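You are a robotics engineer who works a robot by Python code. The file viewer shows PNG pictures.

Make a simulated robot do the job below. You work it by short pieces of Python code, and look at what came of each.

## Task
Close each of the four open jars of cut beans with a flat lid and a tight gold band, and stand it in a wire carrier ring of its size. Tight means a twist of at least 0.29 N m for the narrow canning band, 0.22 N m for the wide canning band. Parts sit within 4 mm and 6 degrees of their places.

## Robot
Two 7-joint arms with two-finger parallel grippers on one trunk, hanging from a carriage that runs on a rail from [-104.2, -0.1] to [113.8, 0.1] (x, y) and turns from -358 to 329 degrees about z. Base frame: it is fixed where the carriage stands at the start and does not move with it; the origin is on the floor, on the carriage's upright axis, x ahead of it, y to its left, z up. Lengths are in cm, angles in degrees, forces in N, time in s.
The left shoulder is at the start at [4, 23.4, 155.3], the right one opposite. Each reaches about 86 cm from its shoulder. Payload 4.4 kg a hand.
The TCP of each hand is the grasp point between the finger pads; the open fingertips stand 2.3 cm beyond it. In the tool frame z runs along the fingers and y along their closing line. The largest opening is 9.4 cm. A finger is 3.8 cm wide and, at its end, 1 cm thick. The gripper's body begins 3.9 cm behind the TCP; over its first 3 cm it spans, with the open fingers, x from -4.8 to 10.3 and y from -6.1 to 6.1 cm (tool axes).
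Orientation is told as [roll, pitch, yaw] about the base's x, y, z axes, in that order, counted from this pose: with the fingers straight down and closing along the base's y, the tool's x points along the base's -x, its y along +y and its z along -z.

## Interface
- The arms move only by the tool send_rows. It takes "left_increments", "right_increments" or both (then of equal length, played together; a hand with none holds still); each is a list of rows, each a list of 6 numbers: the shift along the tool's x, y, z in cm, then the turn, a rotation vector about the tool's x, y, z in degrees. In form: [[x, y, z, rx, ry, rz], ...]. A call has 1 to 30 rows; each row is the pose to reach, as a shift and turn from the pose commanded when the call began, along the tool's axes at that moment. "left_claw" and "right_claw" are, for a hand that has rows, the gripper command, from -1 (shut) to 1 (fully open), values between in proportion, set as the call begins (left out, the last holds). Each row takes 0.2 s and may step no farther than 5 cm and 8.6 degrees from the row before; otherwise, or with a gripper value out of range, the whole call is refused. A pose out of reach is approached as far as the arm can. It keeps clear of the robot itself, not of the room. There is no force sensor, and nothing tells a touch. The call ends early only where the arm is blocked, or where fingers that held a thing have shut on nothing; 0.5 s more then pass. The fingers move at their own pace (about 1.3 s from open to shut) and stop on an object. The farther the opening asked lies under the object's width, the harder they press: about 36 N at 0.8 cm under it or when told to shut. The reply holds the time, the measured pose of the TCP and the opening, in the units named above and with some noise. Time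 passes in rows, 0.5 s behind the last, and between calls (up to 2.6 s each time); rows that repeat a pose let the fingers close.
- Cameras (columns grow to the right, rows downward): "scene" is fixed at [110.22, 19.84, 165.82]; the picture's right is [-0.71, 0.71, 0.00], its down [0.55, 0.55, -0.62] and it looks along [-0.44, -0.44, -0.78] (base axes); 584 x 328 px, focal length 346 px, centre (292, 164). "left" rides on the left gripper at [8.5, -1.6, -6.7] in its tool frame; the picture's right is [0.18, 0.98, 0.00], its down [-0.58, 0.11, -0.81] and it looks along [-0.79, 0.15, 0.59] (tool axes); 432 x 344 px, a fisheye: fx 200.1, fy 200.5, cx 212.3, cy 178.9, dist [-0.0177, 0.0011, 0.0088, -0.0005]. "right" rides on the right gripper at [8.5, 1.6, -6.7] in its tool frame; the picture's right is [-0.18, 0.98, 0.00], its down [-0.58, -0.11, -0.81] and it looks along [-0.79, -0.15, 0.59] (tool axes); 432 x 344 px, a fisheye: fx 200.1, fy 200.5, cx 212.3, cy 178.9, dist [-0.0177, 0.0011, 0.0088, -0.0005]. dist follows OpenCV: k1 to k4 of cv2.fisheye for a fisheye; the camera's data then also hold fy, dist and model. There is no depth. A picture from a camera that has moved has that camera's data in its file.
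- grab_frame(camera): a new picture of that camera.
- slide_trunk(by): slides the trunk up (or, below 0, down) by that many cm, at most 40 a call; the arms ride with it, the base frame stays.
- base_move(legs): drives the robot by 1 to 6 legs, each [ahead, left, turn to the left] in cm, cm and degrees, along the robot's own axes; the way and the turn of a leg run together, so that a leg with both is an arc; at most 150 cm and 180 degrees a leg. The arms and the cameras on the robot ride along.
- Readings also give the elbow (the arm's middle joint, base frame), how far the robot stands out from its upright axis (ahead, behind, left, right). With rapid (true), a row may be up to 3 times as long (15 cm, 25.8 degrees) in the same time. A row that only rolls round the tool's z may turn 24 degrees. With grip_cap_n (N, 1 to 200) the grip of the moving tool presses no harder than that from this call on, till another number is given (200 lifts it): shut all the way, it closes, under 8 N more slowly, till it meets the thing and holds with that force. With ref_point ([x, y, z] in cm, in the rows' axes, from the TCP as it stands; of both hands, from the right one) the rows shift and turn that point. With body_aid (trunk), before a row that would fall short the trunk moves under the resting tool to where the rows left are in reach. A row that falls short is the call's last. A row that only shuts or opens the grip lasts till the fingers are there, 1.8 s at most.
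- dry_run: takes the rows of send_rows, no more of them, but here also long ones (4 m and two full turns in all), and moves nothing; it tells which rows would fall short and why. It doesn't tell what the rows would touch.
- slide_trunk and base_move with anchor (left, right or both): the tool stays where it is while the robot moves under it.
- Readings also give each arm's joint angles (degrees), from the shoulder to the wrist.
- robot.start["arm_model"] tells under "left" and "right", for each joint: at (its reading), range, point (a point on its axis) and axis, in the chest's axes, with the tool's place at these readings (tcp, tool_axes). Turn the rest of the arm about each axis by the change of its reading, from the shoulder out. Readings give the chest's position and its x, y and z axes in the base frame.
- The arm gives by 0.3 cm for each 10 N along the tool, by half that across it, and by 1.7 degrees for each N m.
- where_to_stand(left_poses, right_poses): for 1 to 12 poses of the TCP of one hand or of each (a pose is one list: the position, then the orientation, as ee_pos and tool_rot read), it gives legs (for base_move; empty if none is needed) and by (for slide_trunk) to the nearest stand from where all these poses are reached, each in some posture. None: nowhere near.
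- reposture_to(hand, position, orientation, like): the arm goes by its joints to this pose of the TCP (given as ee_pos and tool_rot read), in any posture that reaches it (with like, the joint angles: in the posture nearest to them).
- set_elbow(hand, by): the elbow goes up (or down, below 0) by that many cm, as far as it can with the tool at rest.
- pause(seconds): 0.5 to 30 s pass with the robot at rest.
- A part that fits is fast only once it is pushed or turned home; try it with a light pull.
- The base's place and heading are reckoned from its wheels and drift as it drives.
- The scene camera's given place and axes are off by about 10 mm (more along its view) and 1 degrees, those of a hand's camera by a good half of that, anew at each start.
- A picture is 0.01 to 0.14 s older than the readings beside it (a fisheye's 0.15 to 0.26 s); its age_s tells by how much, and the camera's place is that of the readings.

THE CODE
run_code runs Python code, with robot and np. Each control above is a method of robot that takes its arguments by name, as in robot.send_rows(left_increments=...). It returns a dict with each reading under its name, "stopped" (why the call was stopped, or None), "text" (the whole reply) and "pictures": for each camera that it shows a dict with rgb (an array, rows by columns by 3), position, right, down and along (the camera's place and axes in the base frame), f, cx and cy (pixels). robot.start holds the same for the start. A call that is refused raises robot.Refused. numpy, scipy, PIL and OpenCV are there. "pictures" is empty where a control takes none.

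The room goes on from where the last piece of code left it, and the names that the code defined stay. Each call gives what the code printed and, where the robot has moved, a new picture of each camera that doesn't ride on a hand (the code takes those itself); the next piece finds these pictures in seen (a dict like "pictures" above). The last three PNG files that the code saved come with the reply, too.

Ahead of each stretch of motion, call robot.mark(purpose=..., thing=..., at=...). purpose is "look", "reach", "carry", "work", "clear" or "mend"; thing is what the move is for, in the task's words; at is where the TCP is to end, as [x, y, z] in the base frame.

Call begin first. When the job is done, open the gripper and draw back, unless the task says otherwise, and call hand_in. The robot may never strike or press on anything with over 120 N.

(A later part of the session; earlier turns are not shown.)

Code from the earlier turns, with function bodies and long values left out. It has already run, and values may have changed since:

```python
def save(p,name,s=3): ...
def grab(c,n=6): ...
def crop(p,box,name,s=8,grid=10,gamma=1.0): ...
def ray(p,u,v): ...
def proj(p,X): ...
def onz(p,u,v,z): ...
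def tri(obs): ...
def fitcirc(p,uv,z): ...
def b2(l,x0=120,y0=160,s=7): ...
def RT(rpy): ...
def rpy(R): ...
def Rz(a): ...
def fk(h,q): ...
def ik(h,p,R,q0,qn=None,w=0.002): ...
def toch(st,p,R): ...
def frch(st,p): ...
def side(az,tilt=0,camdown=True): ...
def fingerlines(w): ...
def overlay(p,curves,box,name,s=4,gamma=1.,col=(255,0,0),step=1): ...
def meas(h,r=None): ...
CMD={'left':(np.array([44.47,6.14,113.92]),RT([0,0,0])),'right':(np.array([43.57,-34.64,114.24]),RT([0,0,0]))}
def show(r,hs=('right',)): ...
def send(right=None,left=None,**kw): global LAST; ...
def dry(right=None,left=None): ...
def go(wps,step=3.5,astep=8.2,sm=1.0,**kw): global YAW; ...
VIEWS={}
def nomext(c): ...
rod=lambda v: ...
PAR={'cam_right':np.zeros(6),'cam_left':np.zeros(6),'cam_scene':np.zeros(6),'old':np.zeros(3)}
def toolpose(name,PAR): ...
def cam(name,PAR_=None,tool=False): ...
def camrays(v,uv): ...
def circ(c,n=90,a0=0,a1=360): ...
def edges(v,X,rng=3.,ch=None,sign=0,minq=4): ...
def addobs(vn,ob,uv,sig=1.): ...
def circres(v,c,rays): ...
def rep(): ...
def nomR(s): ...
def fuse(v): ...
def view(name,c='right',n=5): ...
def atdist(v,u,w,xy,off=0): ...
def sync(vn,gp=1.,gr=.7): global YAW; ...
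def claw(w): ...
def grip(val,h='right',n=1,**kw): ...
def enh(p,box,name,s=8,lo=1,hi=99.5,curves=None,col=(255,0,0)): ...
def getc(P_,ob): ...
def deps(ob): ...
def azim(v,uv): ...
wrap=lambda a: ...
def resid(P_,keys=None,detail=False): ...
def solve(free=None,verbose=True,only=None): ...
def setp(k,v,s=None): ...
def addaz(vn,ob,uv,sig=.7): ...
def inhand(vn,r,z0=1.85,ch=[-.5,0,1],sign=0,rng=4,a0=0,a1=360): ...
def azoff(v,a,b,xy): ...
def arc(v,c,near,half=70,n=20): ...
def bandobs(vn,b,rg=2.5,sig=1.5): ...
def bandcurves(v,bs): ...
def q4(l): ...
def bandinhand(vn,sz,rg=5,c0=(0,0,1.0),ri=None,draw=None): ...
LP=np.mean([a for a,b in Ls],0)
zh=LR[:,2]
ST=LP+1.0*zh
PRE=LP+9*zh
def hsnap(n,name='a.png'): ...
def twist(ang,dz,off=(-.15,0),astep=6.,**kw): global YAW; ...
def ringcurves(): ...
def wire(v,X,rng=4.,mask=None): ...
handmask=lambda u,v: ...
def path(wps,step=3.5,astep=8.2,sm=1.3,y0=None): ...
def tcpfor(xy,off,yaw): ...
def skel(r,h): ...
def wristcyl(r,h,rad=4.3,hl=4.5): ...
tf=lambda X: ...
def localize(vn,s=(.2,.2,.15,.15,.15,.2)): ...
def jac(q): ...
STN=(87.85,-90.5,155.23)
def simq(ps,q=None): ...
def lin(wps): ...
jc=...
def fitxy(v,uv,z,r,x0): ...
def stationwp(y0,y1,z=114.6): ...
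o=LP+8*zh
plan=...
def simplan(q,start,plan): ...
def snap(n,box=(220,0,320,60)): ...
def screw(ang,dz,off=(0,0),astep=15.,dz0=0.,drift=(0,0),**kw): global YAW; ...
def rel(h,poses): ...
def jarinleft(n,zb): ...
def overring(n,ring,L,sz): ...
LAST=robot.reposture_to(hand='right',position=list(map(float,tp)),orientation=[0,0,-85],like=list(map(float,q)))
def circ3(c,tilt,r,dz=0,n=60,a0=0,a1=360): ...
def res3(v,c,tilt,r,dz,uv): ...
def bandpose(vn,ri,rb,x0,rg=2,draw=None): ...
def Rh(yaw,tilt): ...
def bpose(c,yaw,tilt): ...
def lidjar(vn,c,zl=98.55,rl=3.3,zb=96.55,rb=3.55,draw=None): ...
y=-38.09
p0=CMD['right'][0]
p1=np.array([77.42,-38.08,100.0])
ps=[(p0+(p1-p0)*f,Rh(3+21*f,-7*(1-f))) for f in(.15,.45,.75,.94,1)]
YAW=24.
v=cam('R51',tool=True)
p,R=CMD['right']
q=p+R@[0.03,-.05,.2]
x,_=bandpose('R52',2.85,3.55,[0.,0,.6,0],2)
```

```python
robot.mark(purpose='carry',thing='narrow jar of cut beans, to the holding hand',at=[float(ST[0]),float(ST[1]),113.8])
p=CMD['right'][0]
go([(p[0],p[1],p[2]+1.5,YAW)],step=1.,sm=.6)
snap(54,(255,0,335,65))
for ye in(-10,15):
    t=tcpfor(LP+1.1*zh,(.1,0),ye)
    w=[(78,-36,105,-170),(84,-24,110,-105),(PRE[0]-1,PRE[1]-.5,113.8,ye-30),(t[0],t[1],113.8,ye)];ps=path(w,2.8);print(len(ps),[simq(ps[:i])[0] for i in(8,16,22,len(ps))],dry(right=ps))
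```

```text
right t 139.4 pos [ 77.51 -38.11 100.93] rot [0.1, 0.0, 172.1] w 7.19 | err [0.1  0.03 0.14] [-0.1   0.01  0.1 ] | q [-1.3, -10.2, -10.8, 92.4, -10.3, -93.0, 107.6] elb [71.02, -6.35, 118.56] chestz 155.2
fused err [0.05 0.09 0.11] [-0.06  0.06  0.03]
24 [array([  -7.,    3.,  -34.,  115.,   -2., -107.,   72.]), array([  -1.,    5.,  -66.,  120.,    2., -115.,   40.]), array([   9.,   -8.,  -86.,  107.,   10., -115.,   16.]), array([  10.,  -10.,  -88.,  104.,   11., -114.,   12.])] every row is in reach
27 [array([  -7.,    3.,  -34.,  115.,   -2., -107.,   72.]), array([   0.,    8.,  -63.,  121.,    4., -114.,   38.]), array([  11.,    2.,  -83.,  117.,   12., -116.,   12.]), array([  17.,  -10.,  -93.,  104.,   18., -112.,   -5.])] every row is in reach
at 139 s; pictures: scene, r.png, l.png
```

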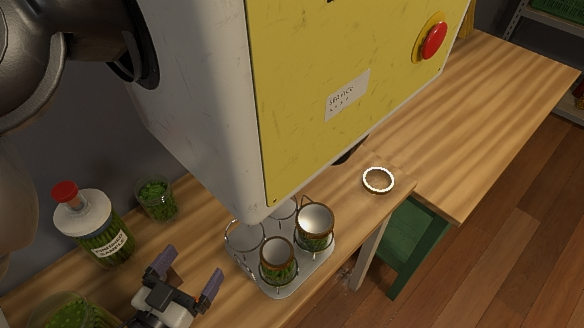

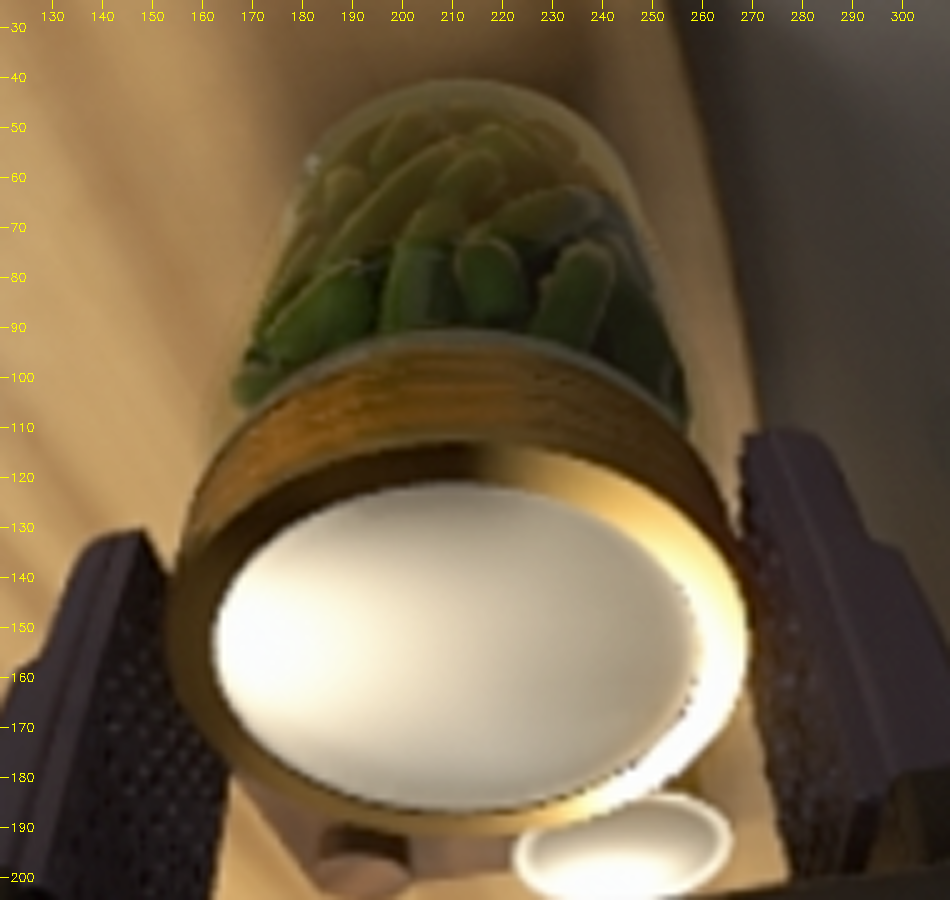

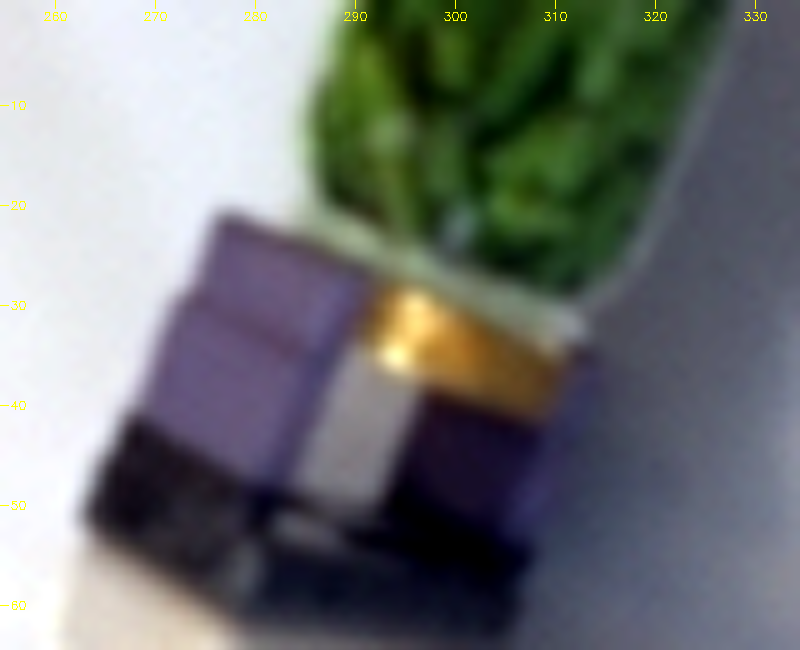

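```python
ye=10;t=tcpfor(LP+1.1*zh,(.1,0),ye)
w=[(78,-36,104,-170),(84,-26,107.5,-105),(PRE[0]-1,PRE[1]-.4,110,ye-30),(t[0],t[1],113.7,ye)];ps=path(w,2.8);print(len(ps),[simq(ps[:i])[0] for i in(8,16,22,len(ps))])
r=go(w,step=2.8)
jarinleft(55,100)
if not r['stopped'] and np.abs(meas('right')[0]-CMD['right'][0]).max()<.6:
    robot.mark(purpose='work',thing='narrow gold band',at=[float(t[0]),float(t[1]),113.3])
    grip(-1,'left',grip_cap_n=27)
    view('R56');view('L56','left')
    twist(102,.42,(.1,0),astep=10.5,grip_cap_n=27)
    hsnap(57);xb=bandpose('R57',2.85,3.55,[.1,0,.7,0],3);print(xb)
```

```text
27 [array([  -6.,    2.,  -33.,  110.,   -1., -104.,   72.]), array([  -0.,    9.,  -61.,  116.,    4., -108.,   39.]), array([   8.,    3.,  -82.,  112.,    9., -110.,   14.]), array([  14.,  -10.,  -91.,  104.,   16., -113.,   -3.])]
right t 146.3 pos [105.04  -9.63 113.53] rot [-0.3, 0.1, 10.2] w 7.19 | err [ 0.04  0.24 -0.17] [-0.31  0.05  0.2 ] | q [39.7, -14.9, -109.9, 103.5, 42.1, -98.4, 23.0] elb [76.74, -25.69, 127.35] chestz 155.24
tcp in holder frame [-8.61 -0.29  0.85]
left t 147.4 pos [105.87  -9.53 104.97] rot [19.6, -90.0, 180.0] w 7.66 | err [-0.06 -0.01 -0.  ] [-0.13  0.15  0.04] | q [-35.7, 43.2, -35.4, 96.7, -21.5, 50.5, 20.9] elb [135.76, 10.5, 130.61] chestz 155.24
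right t 150.1 pos [105.04  -9.88 113.46] rot [-0.1, -0.3, -90.5] w 7.02 | err [0.15 0.11 0.18] [-0.3   0.11  1.5 ] | q [29.0, -11.8, -102.0, 103.3, 31.8, -105.7, 113.2] elb [74.58, -20.45, 123.56] chestz 155.26
left t 150.1 pos [105.87  -9.67 104.9 ] rot [-28.9, -89.9, -132.8] w 7.66 | err [-0.06 -0.15 -0.07] [-0.05  0.09 -1.26] | q [-34.6, 43.7, -36.3, 96.4, -22.2, 50.9, 21.8] elb [135.93, 9.99, 130.57] chestz 155.26
right fused err [0.07 0.11 0.2 ] [-0.32  0.03  1.53] 7.02
left fused err [ 0.02 -0.04 -0.05] [-0.02  0.1  -1.25] 7.66
(array([ 0.03, -0.02,  0.82,  0.57]), np.float64(0.12668423428354914))
at 150 s; pictures: scene, b.png, a.png
```

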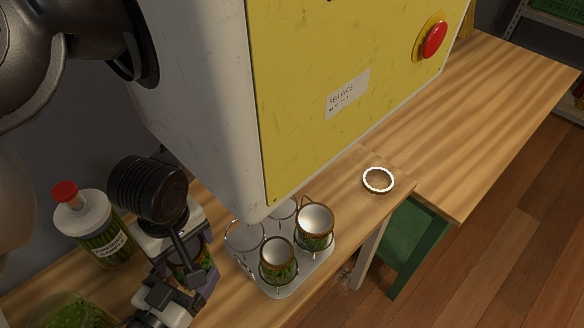

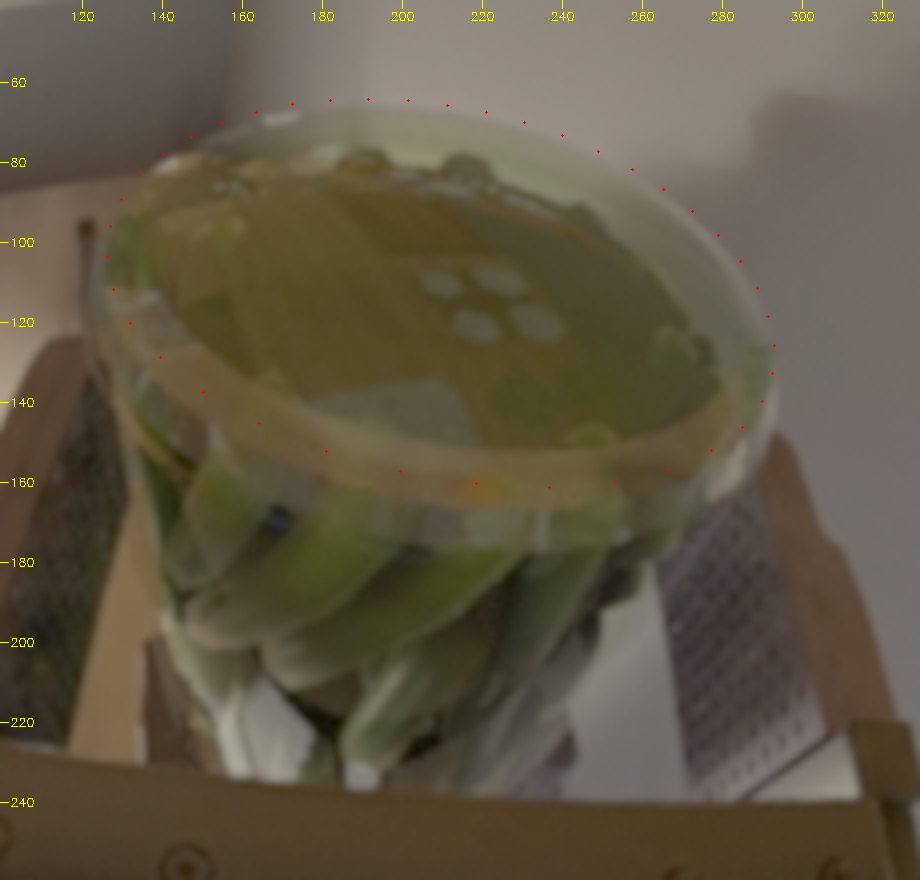

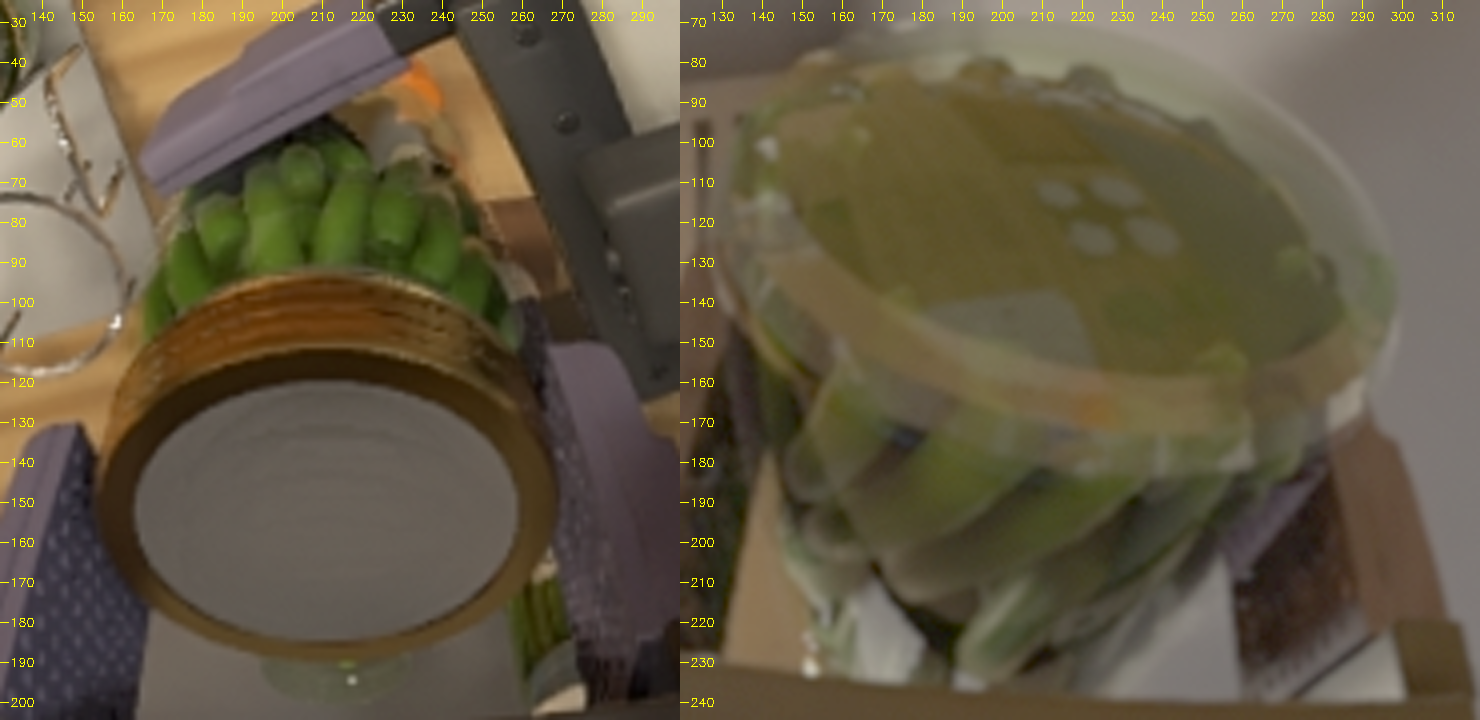

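```python
t=PAR['r1']+[.03,-.08]
w=[(o[0],o[1]-.1,113.2,-92),(90.4,-15,111,-91),(t[0],t[1],108.3,-90),(t[0],t[1],106.1,-90)];print(simq(path(w,2.8)),dry(right=path(w,2.8)))
robot.mark(purpose='clear',thing='narrow jar of cut beans (holding hand lets go)',at=list(map(float,LP)))
grip(1,'left',grip_cap_n=30)
robot.mark(purpose='carry',thing='closed narrow jar, to its wire carrier ring',at=[float(t[0]),float(t[1]),99.9])
go(w,step=2.8)
dxy=overring(58,'r1',13.7,'N')
```

```text
(array([  35.,   31., -108.,  126.,   24.,  -87.,  104.]), array([ 47.2, -21.8, 127.1]), np.float64(-24.0)) every row is in reach
left t 150.9 pos [105.91  -9.62 104.96] rot [-28.1, -89.8, -132.3] w 9.37 | err [-0.02 -0.1  -0.01] [0.02 0.02 0.04] | q [-35.6, 43.3, -35.4, 96.8, -21.4, 50.5, 21.0] elb [135.5, 10.2, 130.74] chestz 155.26
right t 153.8 pos [ 78.91 -15.05 106.13] rot [-0.2, 0.0, -90.1] w 7.02 | err [0.07 0.04 0.03] [ 0.   0.2 -0.1] | q [35.0, 30.9, -108.1, 125.5, 24.6, -86.6, 104.9] elb [47.36, -22.27, 127.15] chestz 155.25
ring 29 [ 78.99 -14.86] tcp [ 78.91 -14.99 106.12]
jar bottom 14 [ 78.81 -15.11] ring-jar [0.18 0.25]
at 154 s; pictures: scene, a.png, b.png
```

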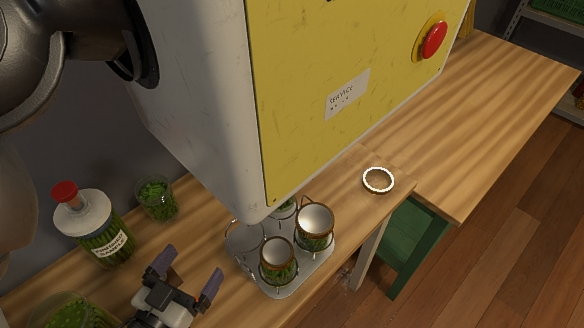

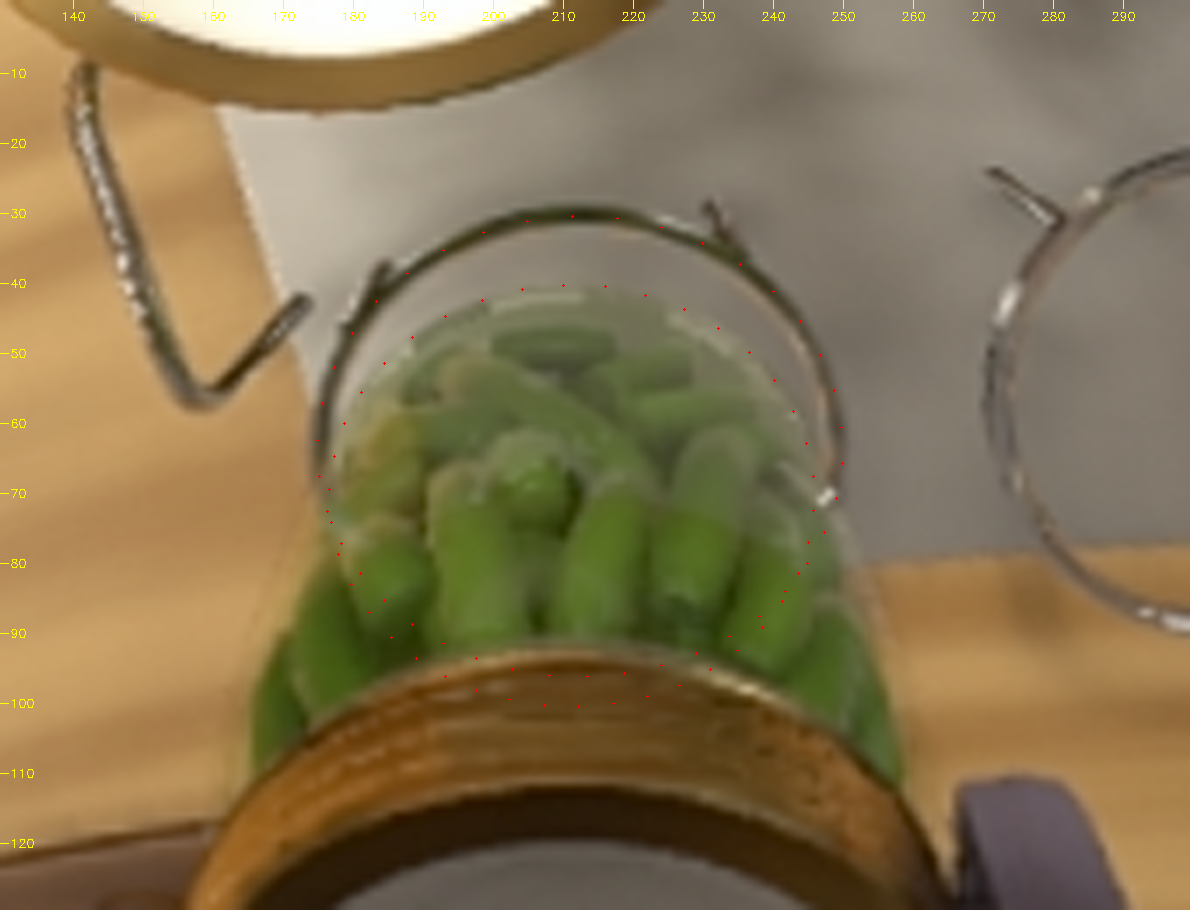

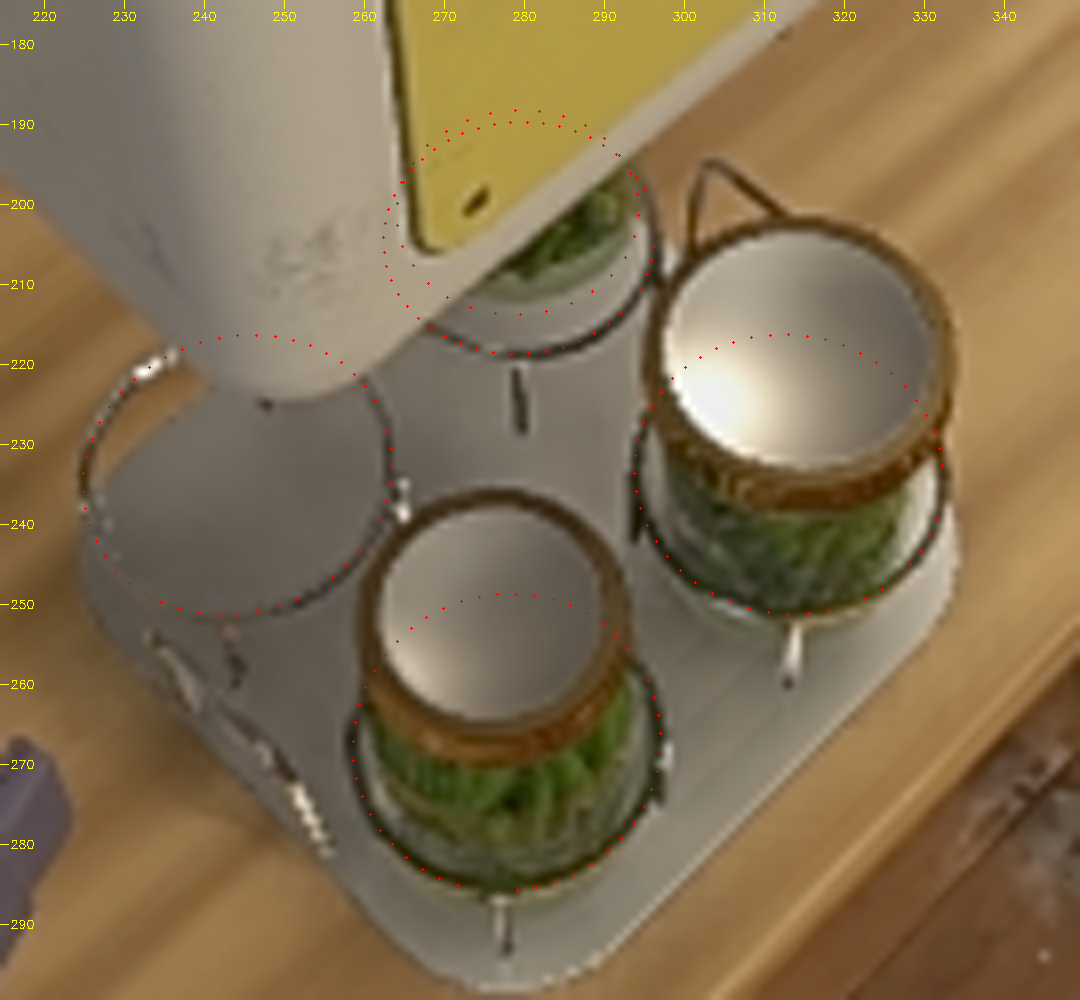

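```python
p=CMD['right'][0]
go([(p[0]+.15,p[1]+.17,105,-90),(p[0]+.15,p[1]+.17,99.68,-90)],step=1.2,sm=1)
view('R59');print('fused',VIEWS['R59']['tool'][0],VIEWS['R59']['tool'][0]-CMD['right'][0])
overlay(cam('R59'),[],(100,0,330,200),'a.png',4,gamma=.8);
tp=np.array([53.32,-35.,99.]);pc,Rc=toch(STN,tp,RT([0,0,-90]));q,e=ik('right',pc,Rc,[0,32,-24,95,28,-75,15]);print(q)
q0=simq(path([(79,-15,103,-90),(76,-17,106,-90)],sm=.6))[0]
print('joint-linear',[(frch(STN,fk('right',q0+(q-q0)*t)[0]).round(0)) for t in np.linspace(0,1,8)])
simplan(q,(*tp,-90),plan[12:])
```

```text
right t 155.4 pos [ 79.04 -14.83  99.97] rot [-0.1, 0.0, -90.1] w 7.02 | err [0.05 0.09 0.29] [ 0.   0.1 -0.1] | q [32.2, 29.0, -109.8, 114.4, 21.7, -77.9, 103.3] elb [48.73, -20.92, 125.71] chestz 155.2
fused [ 79.06 -14.83  99.91] [0.07 0.09 0.23]
[ -2.7   35.49 -22.27  95.19  31.9  -79.12  20.98]
joint-linear [array([ 76., -18., 106.]), array([ 78., -22., 105.]), array([ 77., -26., 105.]), array([ 75., -30., 104.]), array([ 72., -33., 103.]), array([ 67., -35., 102.]), array([ 61., -36., 100.]), array([ 53., -35.,  99.])]
   lW1 [  3.  28. -26.  73.  29. -66.  14.] [ 47.8  -8.2 121.8] -8.2
   D lid [ 25.  -8. -65.  65.  19. -84.  -9.] [ 72.5 -20.5 122.6] -20.8
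   bW1 [-12.  55. -74.  94.   2. -38. -11.] [ 35.3   0.4 131.8] -20.6
   D [ 30.  -7. -73.  63.  27. -80. -50.] [ 71.8 -22.8 123.7] -23.5
   D end [ 11. -20. -37.  63.  -8. -84.  76.] [ 78.7 -13.1 121.7] -22.8
   st [ -16.   -8.  -65.  116.  -20. -115.   65.] [ 72.7   4.7 119.6] -19.0
   r2 [-13.   6. -57. 102.  -7. -90.  56.] [ 63.2   2.9 118.3] 0
at 155 s; pictures: scene, a.png
```

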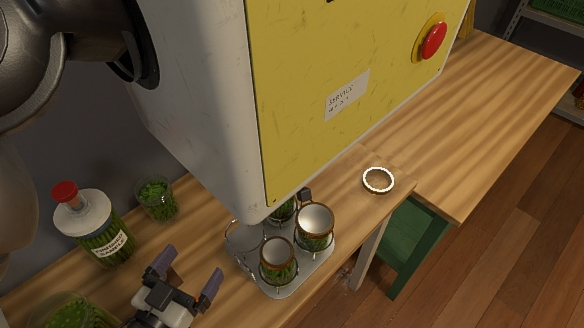

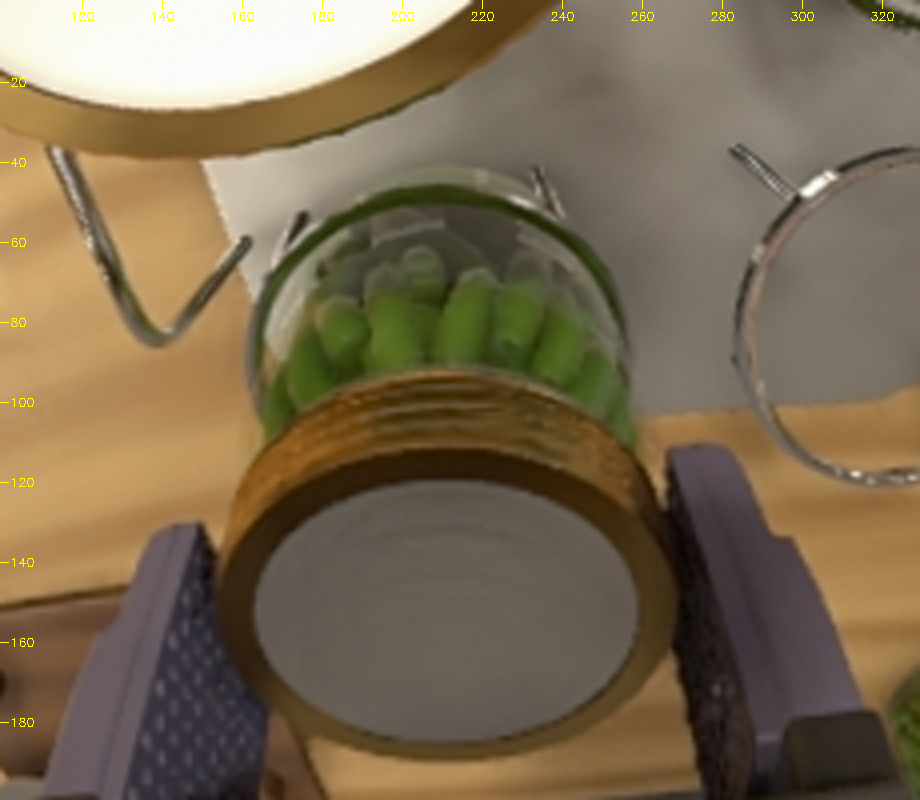

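```python
robot.mark(purpose='clear',thing='closed narrow jar',at=[76,-17,106])
grip(1);view('R60')
p=CMD['right'][0]
go([(p[0],p[1],103.3,-90),(76,-17,106,-90)],sm=.6)
robot.mark(purpose='reach',thing='wide flat lid',at=[53.32,-36.4,90.4])
tp=np.array([53.32,-34.,99.]);pc,Rc=toch(STN,tp,RT([0,0,-90]));q,e=ik('right',pc,Rc,[0,36,-28,95,30,-75,20])
LAST=robot.reposture_to(hand='right',position=list(map(float,tp)),orientation=[0,0,-90],like=list(map(float,q)))
CMD['right']=(tp,RT([0,0,-90]));YAW=-90.;show(LAST)
if not LAST['stopped'] and np.linalg.norm(meas('right')[0]-tp)<1:
    go([(53.45,-36.45,92.2,-90)],step=3)
    view('R61');view('S61','scene');view('L61','left')
    for rg in(6,2):
        addobs('R61','lW1',edges(cam('R61'),circ(PAR['lW1'],50),rg,ch=[-.4,0,1],sign=-1,minq=2))
        localize('R61',(.2,.2,.1,.1,.1,.1))
    overlay(cam('R61'),[circ(PAR['lW1'],60)],(80,0,340,230),'a.png',5,gamma=.7);
    enh(cam('L61'),(345,30,432,115),'c.png',12,lo=10,curves=jc('jD','o',30));
    print(PAR['lW1'],inhand('R61',4.15,ch=None,z0=3.75,rng=6)[0],toolpose('R61',PAR)[0])
```

```text
right t 156.2 pos [ 79.11 -14.97  99.54] rot [-0.2, -0.1, -90.1] w 9.36 | err [ 0.12 -0.05 -0.14] [-0.1  0.2 -0.1] | q [32.1, 29.1, -109.8, 114.0, 21.7, -77.6, 103.1] elb [48.49, -20.67, 125.79] chestz 155.19
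right t 157.4 pos [ 76.03 -17.01 105.91] rot [-0.1, 0.0, -90.0] w 9.36 | err [ 0.03 -0.01 -0.09] [-0.   0.1 -0. ] | q [37.6, 35.9, -108.2, 126.1, 26.0, -82.5, 102.1] elb [44.39, -21.98, 129.35] chestz 155.22
right t 160.5 pos [ 53.4  -34.01  99.06] rot [0.2, 0.1, -90.2] w 9.36 | err [ 0.08 -0.01  0.06] [ 0.1 -0.2 -0.2] | q [-2.2, 39.0, -26.7, 96.3, 34.2, -76.7, 24.9] elb [41.75, -4.96, 125.2] chestz 155.43
right t 161.7 pos [ 53.47 -36.48  92.24] rot [0.2, 0.1, -90.2] w 9.36 | err [ 0.02 -0.03  0.04] [ 0.1 -0.2 -0.2] | q [3.8, 32.1, -29.8, 78.4, 32.3, -68.1, 18.8] elb [45.35, -8.44, 123.01] chestz 155.43
[ 53.34 -36.39  88.51   4.11] [-0.29  0.14  3.78  4.15] [ 53.17 -36.18  92.2 ]
at 162 s; pictures: scene, a.png, c.png
```

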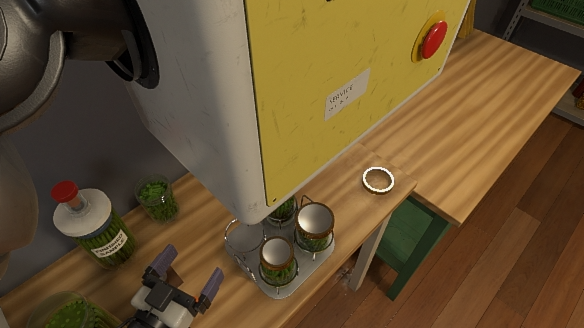

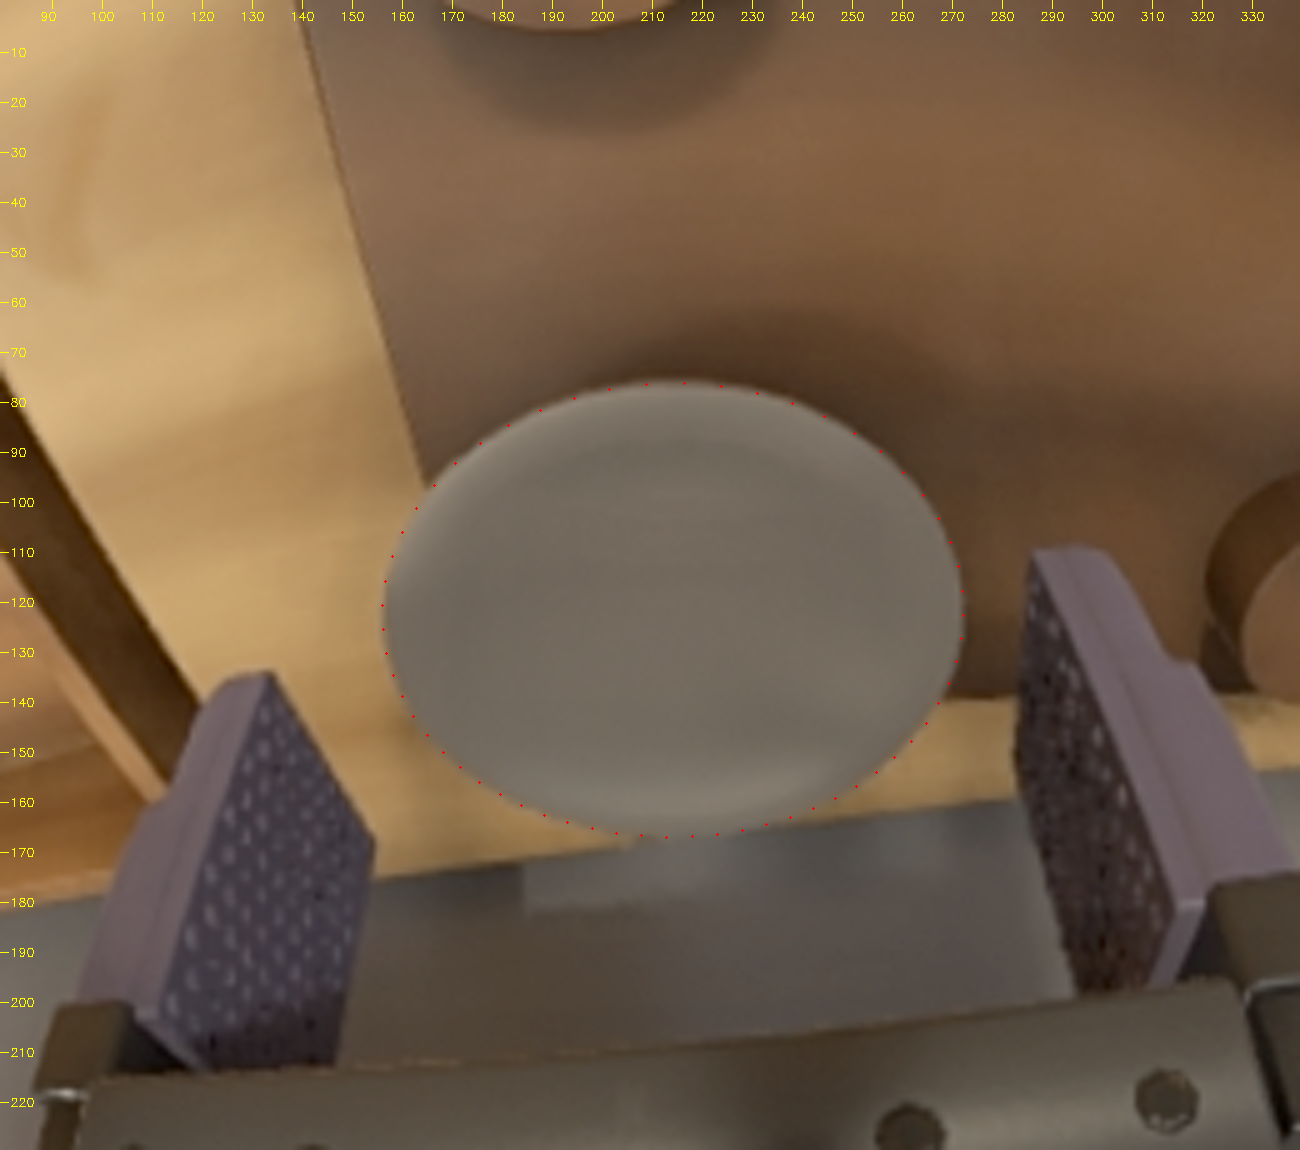

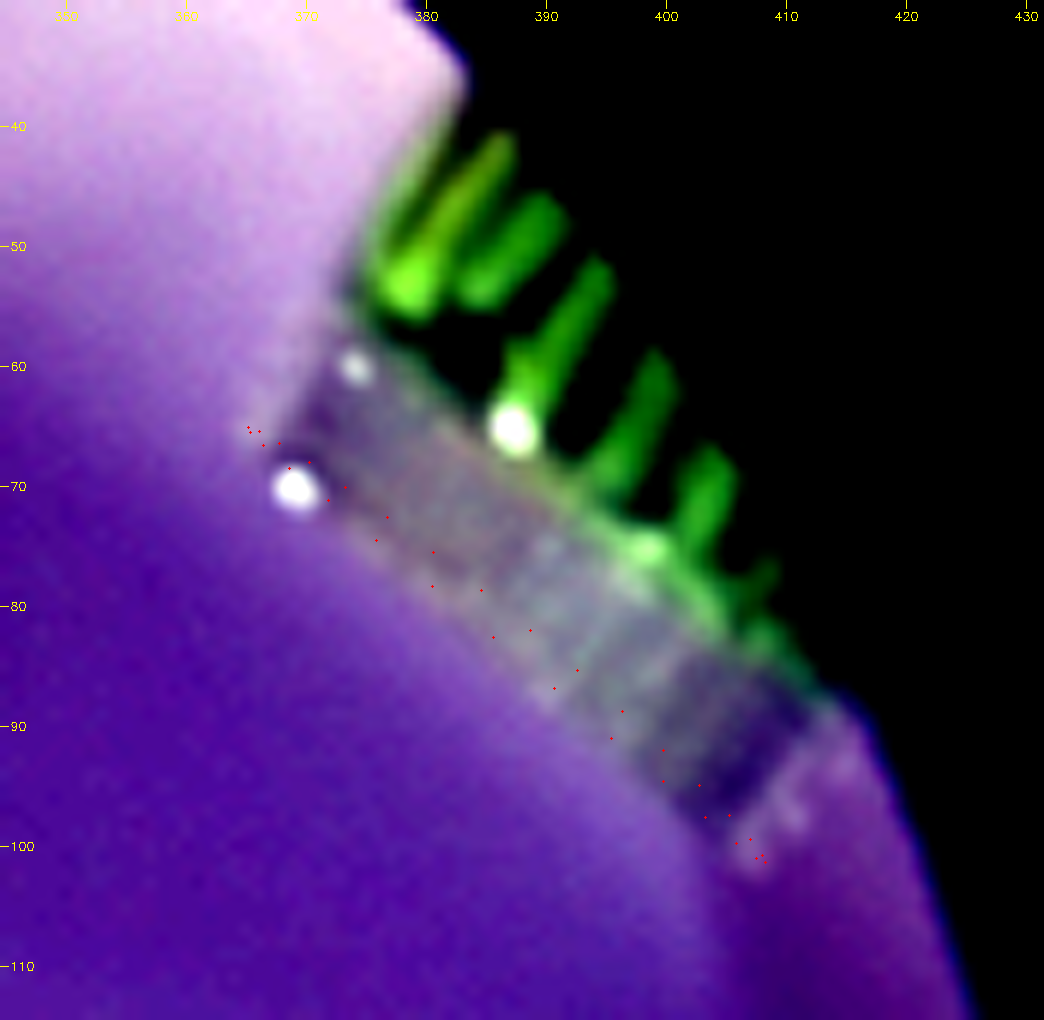

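```python
p,R=CMD['right'];q=p+R@[-.25,.15,1.85]
go([(q[0],q[1],q[2],-90)],step=1.2,sm=.6)
grip(-1,grip_cap_n=10)
view('R62');c=inhand('R62',4.15,ch=None,z0=1.85)[0];print(c)
if 7.8<LAST['right_gripper_width']<8.6:
    robot.mark(purpose='carry',thing='wide flat lid',at=[100.1,-37.1,99.9])
    go([(53.8,-36.3,95,-87),(70,-35,103,-62),(100.1,-37.1,104,-21),(100.1,-37.1,102.5,-20)],step=3.5)
    view('R63');view('L63','left')
    enh(cam('R63'),(140,20,290,200),'b.png',6,curves=[circ(np.r_[PAR['jD'],97.5,3.7],50)]);
    enh(cam('L63'),(335,40,432,130),'c.png',12,lo=10);
```

```text
right t 162.5 pos [ 53.52 -36.66  90.42] rot [0.2, 0.1, -90.2] w 9.36 | err [-0.08  0.04  0.07] [ 0.1 -0.2 -0.2] | q [5.0, 30.3, -30.4, 73.3, 31.9, -65.3, 17.1] elb [46.62, -8.92, 122.36] chestz 155.43
right t 164.1 pos [ 53.53 -36.65  90.43] rot [0.2, 0.1, -90.2] w 8.15 | err [-0.07  0.05  0.08] [ 0.1 -0.2 -0.2] | q [5.0, 30.3, -30.4, 73.4, 31.9, -65.3, 17.1] elb [46.62, -8.92, 122.36] chestz 155.43
[ 0.17 -0.03  1.67  4.15]
right t 168.0 pos [100.24 -37.15 102.65] rot [-0.1, 0.2, -20.2] w 8.15 | err [ 0.14 -0.05  0.15] [-0.03  0.22 -0.2 ] | q [26.6, -7.5, -66.1, 69.4, 21.1, -87.8, -6.7] elb [72.04, -21.16, 122.85] chestz 155.43
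at 168 s; pictures: scene, b.png, c.png
```

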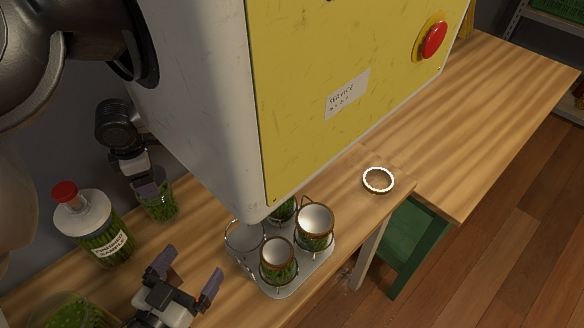

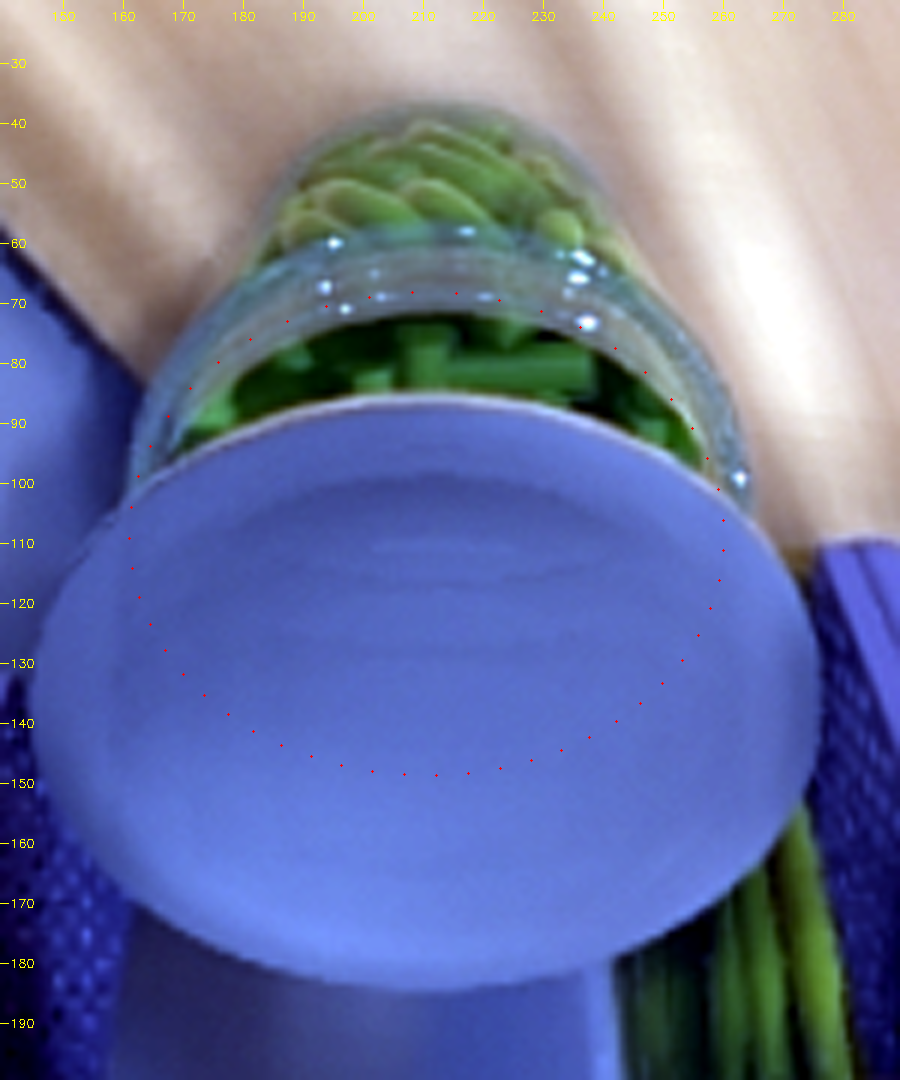

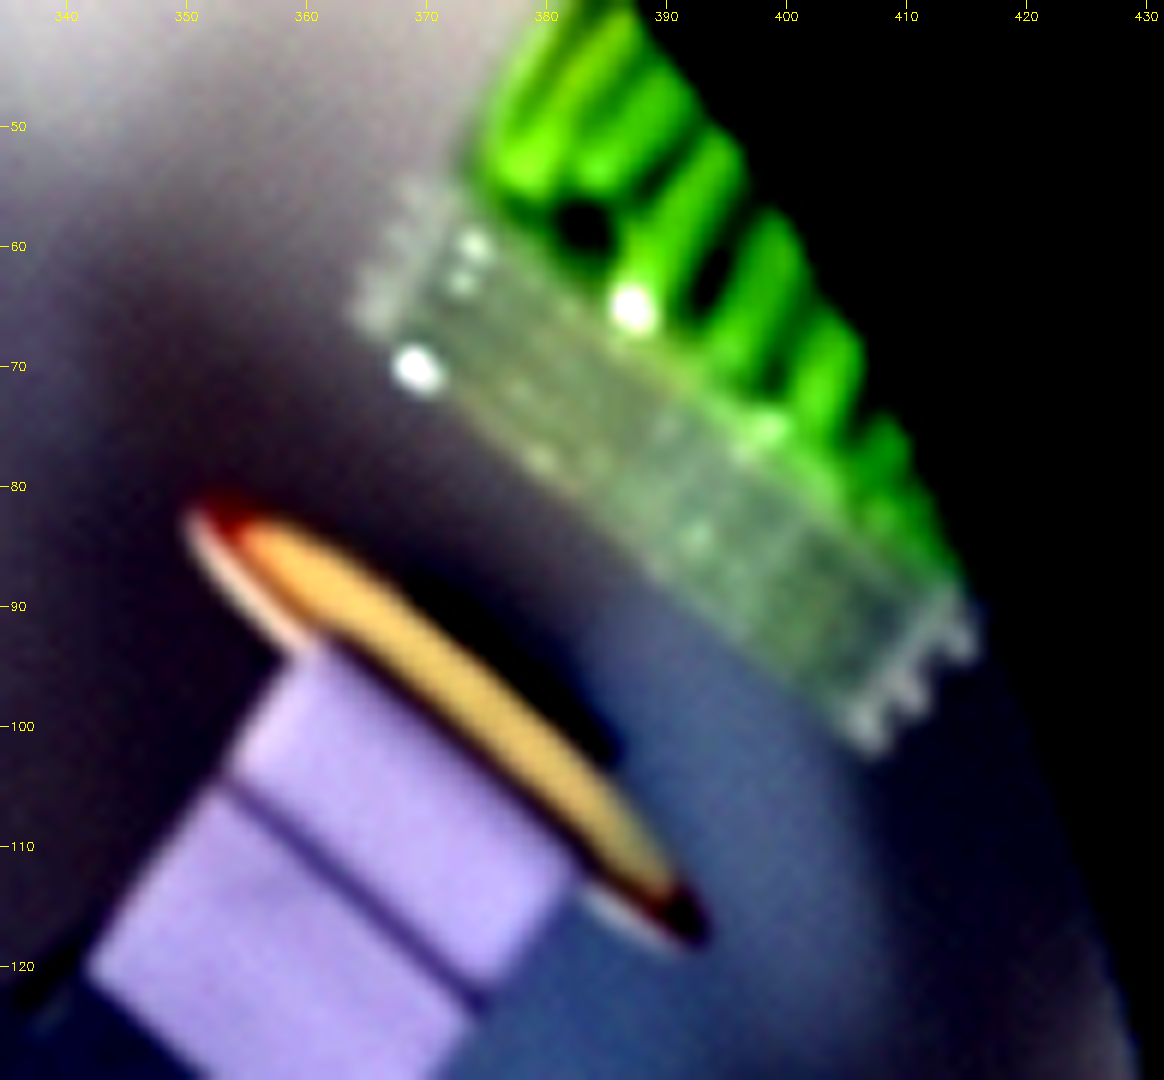

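```python
l=cam('L63');v=cam('R63')
print('lid-jar L',azoff(l,[(350.3,81.3),(393.5,118.3)],[(363.5,65),(409,101.3),(367.5,54.5),(416.3,93.5)],PAR['jD']),'R',azoff(v,[(144.5,137),(276.7,136)],[(160.3,99),(264.7,99)],PAR['jD']))
print('z',[atdist(l,*u,PAR['jD'])[2] for u in[(350.3,81.3),(393.5,118.3),(364.2,67),(407.7,102.7)]])
uv=edges(v,arc(v,np.r_[PAR['jD']+[.25,0],97.5,3.7],True,50,24),4,ch=[1,0,1],sign=1);print('rim',len(uv),fitxy(v,uv,97.5,3.7,PAR['jD']))
p,R=toolpose('R63',PAR);print('lid',p+R@c[:3],p)
```

```text
lid-jar L [-0.34  0.13] R [-0.06 -0.09]
z [np.float64(101.12622088394737), np.float64(101.10651467487357), np.float64(97.88887615901675), np.float64(97.77289157818582)]
rim 24 [100.35 -37.05]
lid [100.08 -37.05 100.94] [100.25 -37.08 102.61]
at 168 s; pictures: none, as the robot has not moved
```

```python
sync('R63',1,.5); p=CMD['right'][0].copy()
robot.mark(purpose='carry',thing='wide flat lid',at=[float(p[0]+.37),float(p[1]-.03),float(p[2]-2.7)])
go([(p[0]+.37,p[1]-.03,p[2]-1.4,-20),(p[0]+.37,p[1]-.03,p[2]-2.7,-20)],step=1.1,sm=1)
snap(64,(335,40,432,130))
print(CMD['right'][0],LAST['right_gripper_width'])
```

```text
sync R63 [0.15 0.02 0.11] [-0.04  0.24 -0.2 ]
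right t 169.3 pos [100.49 -37.06  99.9 ] rot [0.4, -0.1, -19.7] w 8.15 | err [-0.13  0.05 -0.01] [ 0.34 -0.23  0.3 ] | q [26.3, -9.1, -66.4, 63.1, 21.0, -82.7, -8.6] elb [72.85, -21.06, 122.89] chestz 155.43
fused err [-0.13  0.09  0.01] [ 0.33 -0.22  0.33]
[100.62 -37.11  99.91] 8.15
at 169 s; pictures: scene, r.png, l.png
```

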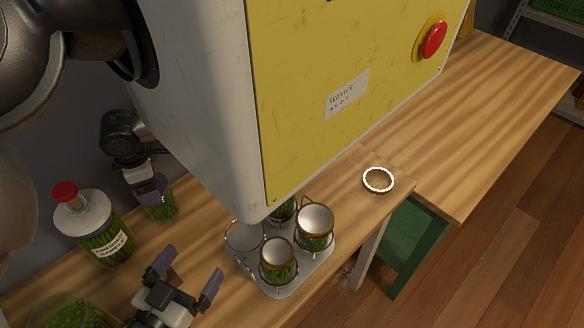

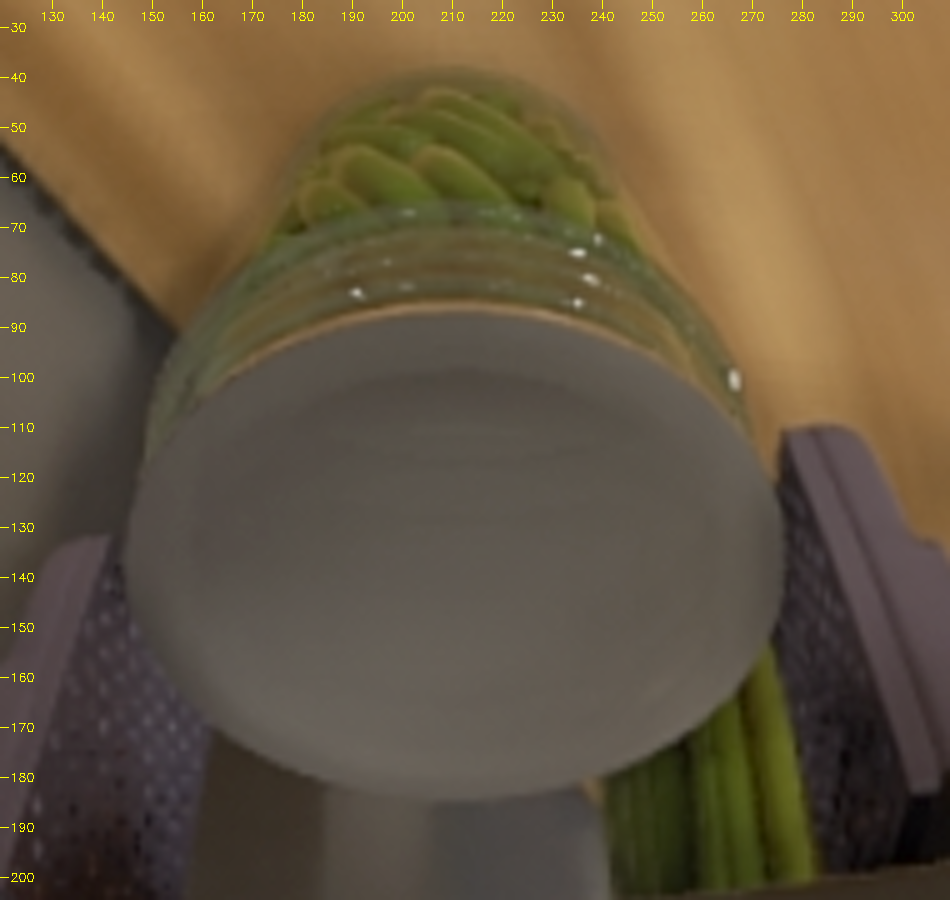

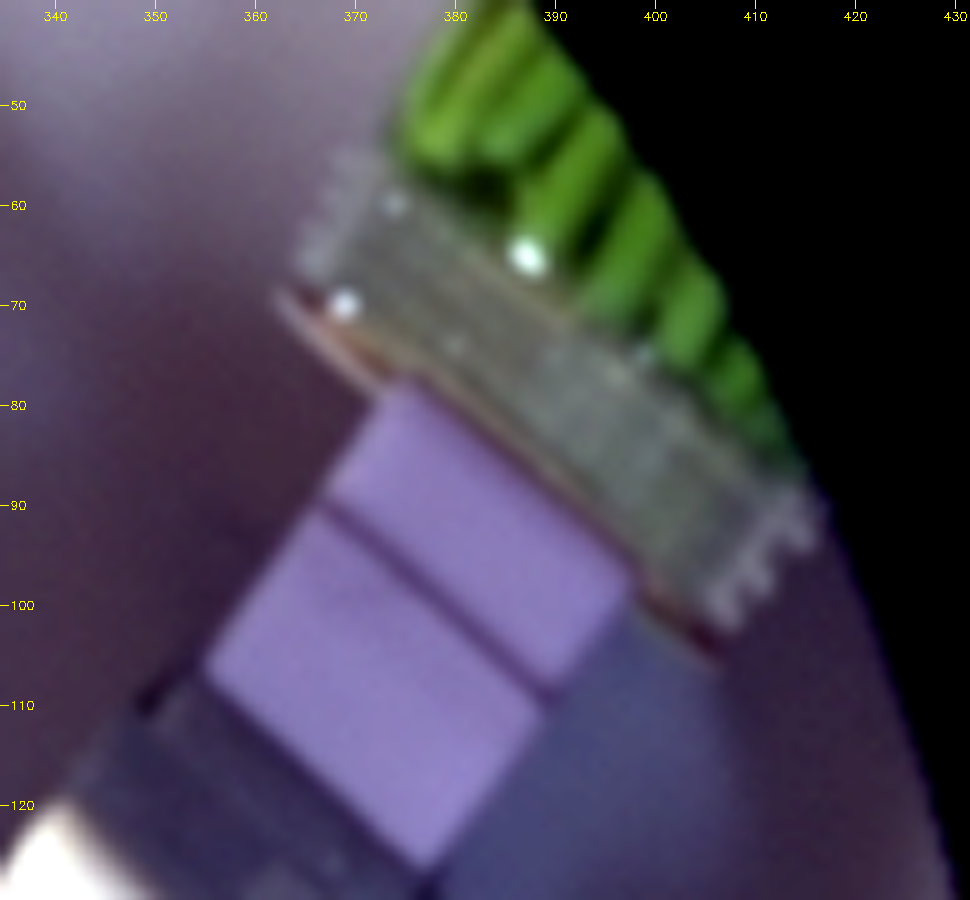

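```python
l=cam('L64');v=cam('R64')
print(azoff(l,[(362.2,68.6),(407,105.8)],[(363.5,65),(409,101.3)],(100.3,-37.05)),azoff(l,[(362.2,68.6),(407,105.8)],[(367.5,54.5),(416.3,93.5)],(100.3,-37.05)))
p,R=toolpose('R64',PAR);lc=p+R@np.array([.17,-.03,1.67]);print(lc)
print({k:PAR[k] for k in PAR if k.startswith(('W','lW','bW'))})
overlay(v,[circ(np.r_[lc,4.1],50),circ(np.r_[lc[:2],97.6,4.1],50)],(130,50,295,150),'a.png',7,gamma=.7)
overlay(l,[circ(np.r_[lc,4.1],30),circ(np.r_[lc[:2],97.6,4.1],30)],(350,45,425,115),'b.png',13,gamma=.6)
```

```text
[ 0.12 -0.04] [ 0.15 -0.05]
[100.33 -36.99  98.25]
{'lW1': array([ 53.34, -36.39,  88.51,   4.11]), 'lW2': array([ 64.33, -37.37,  88.52,   4.15]), 'W:o': array([97.57,  3.98]), 'W:i': array([97.51,  3.81]), 'W:b': array([85.86,  3.63]), 'bW1': array([52.42, -3.15]), 'bW2': array([ 64.18, -15.12]), 'bW:t': array([87.32,  4.29]), 'bW:i': array([87.37,  3.69]), 'bW:b': array([85.82,  4.39])}
at 169 s; pictures: a.png, b.png
```

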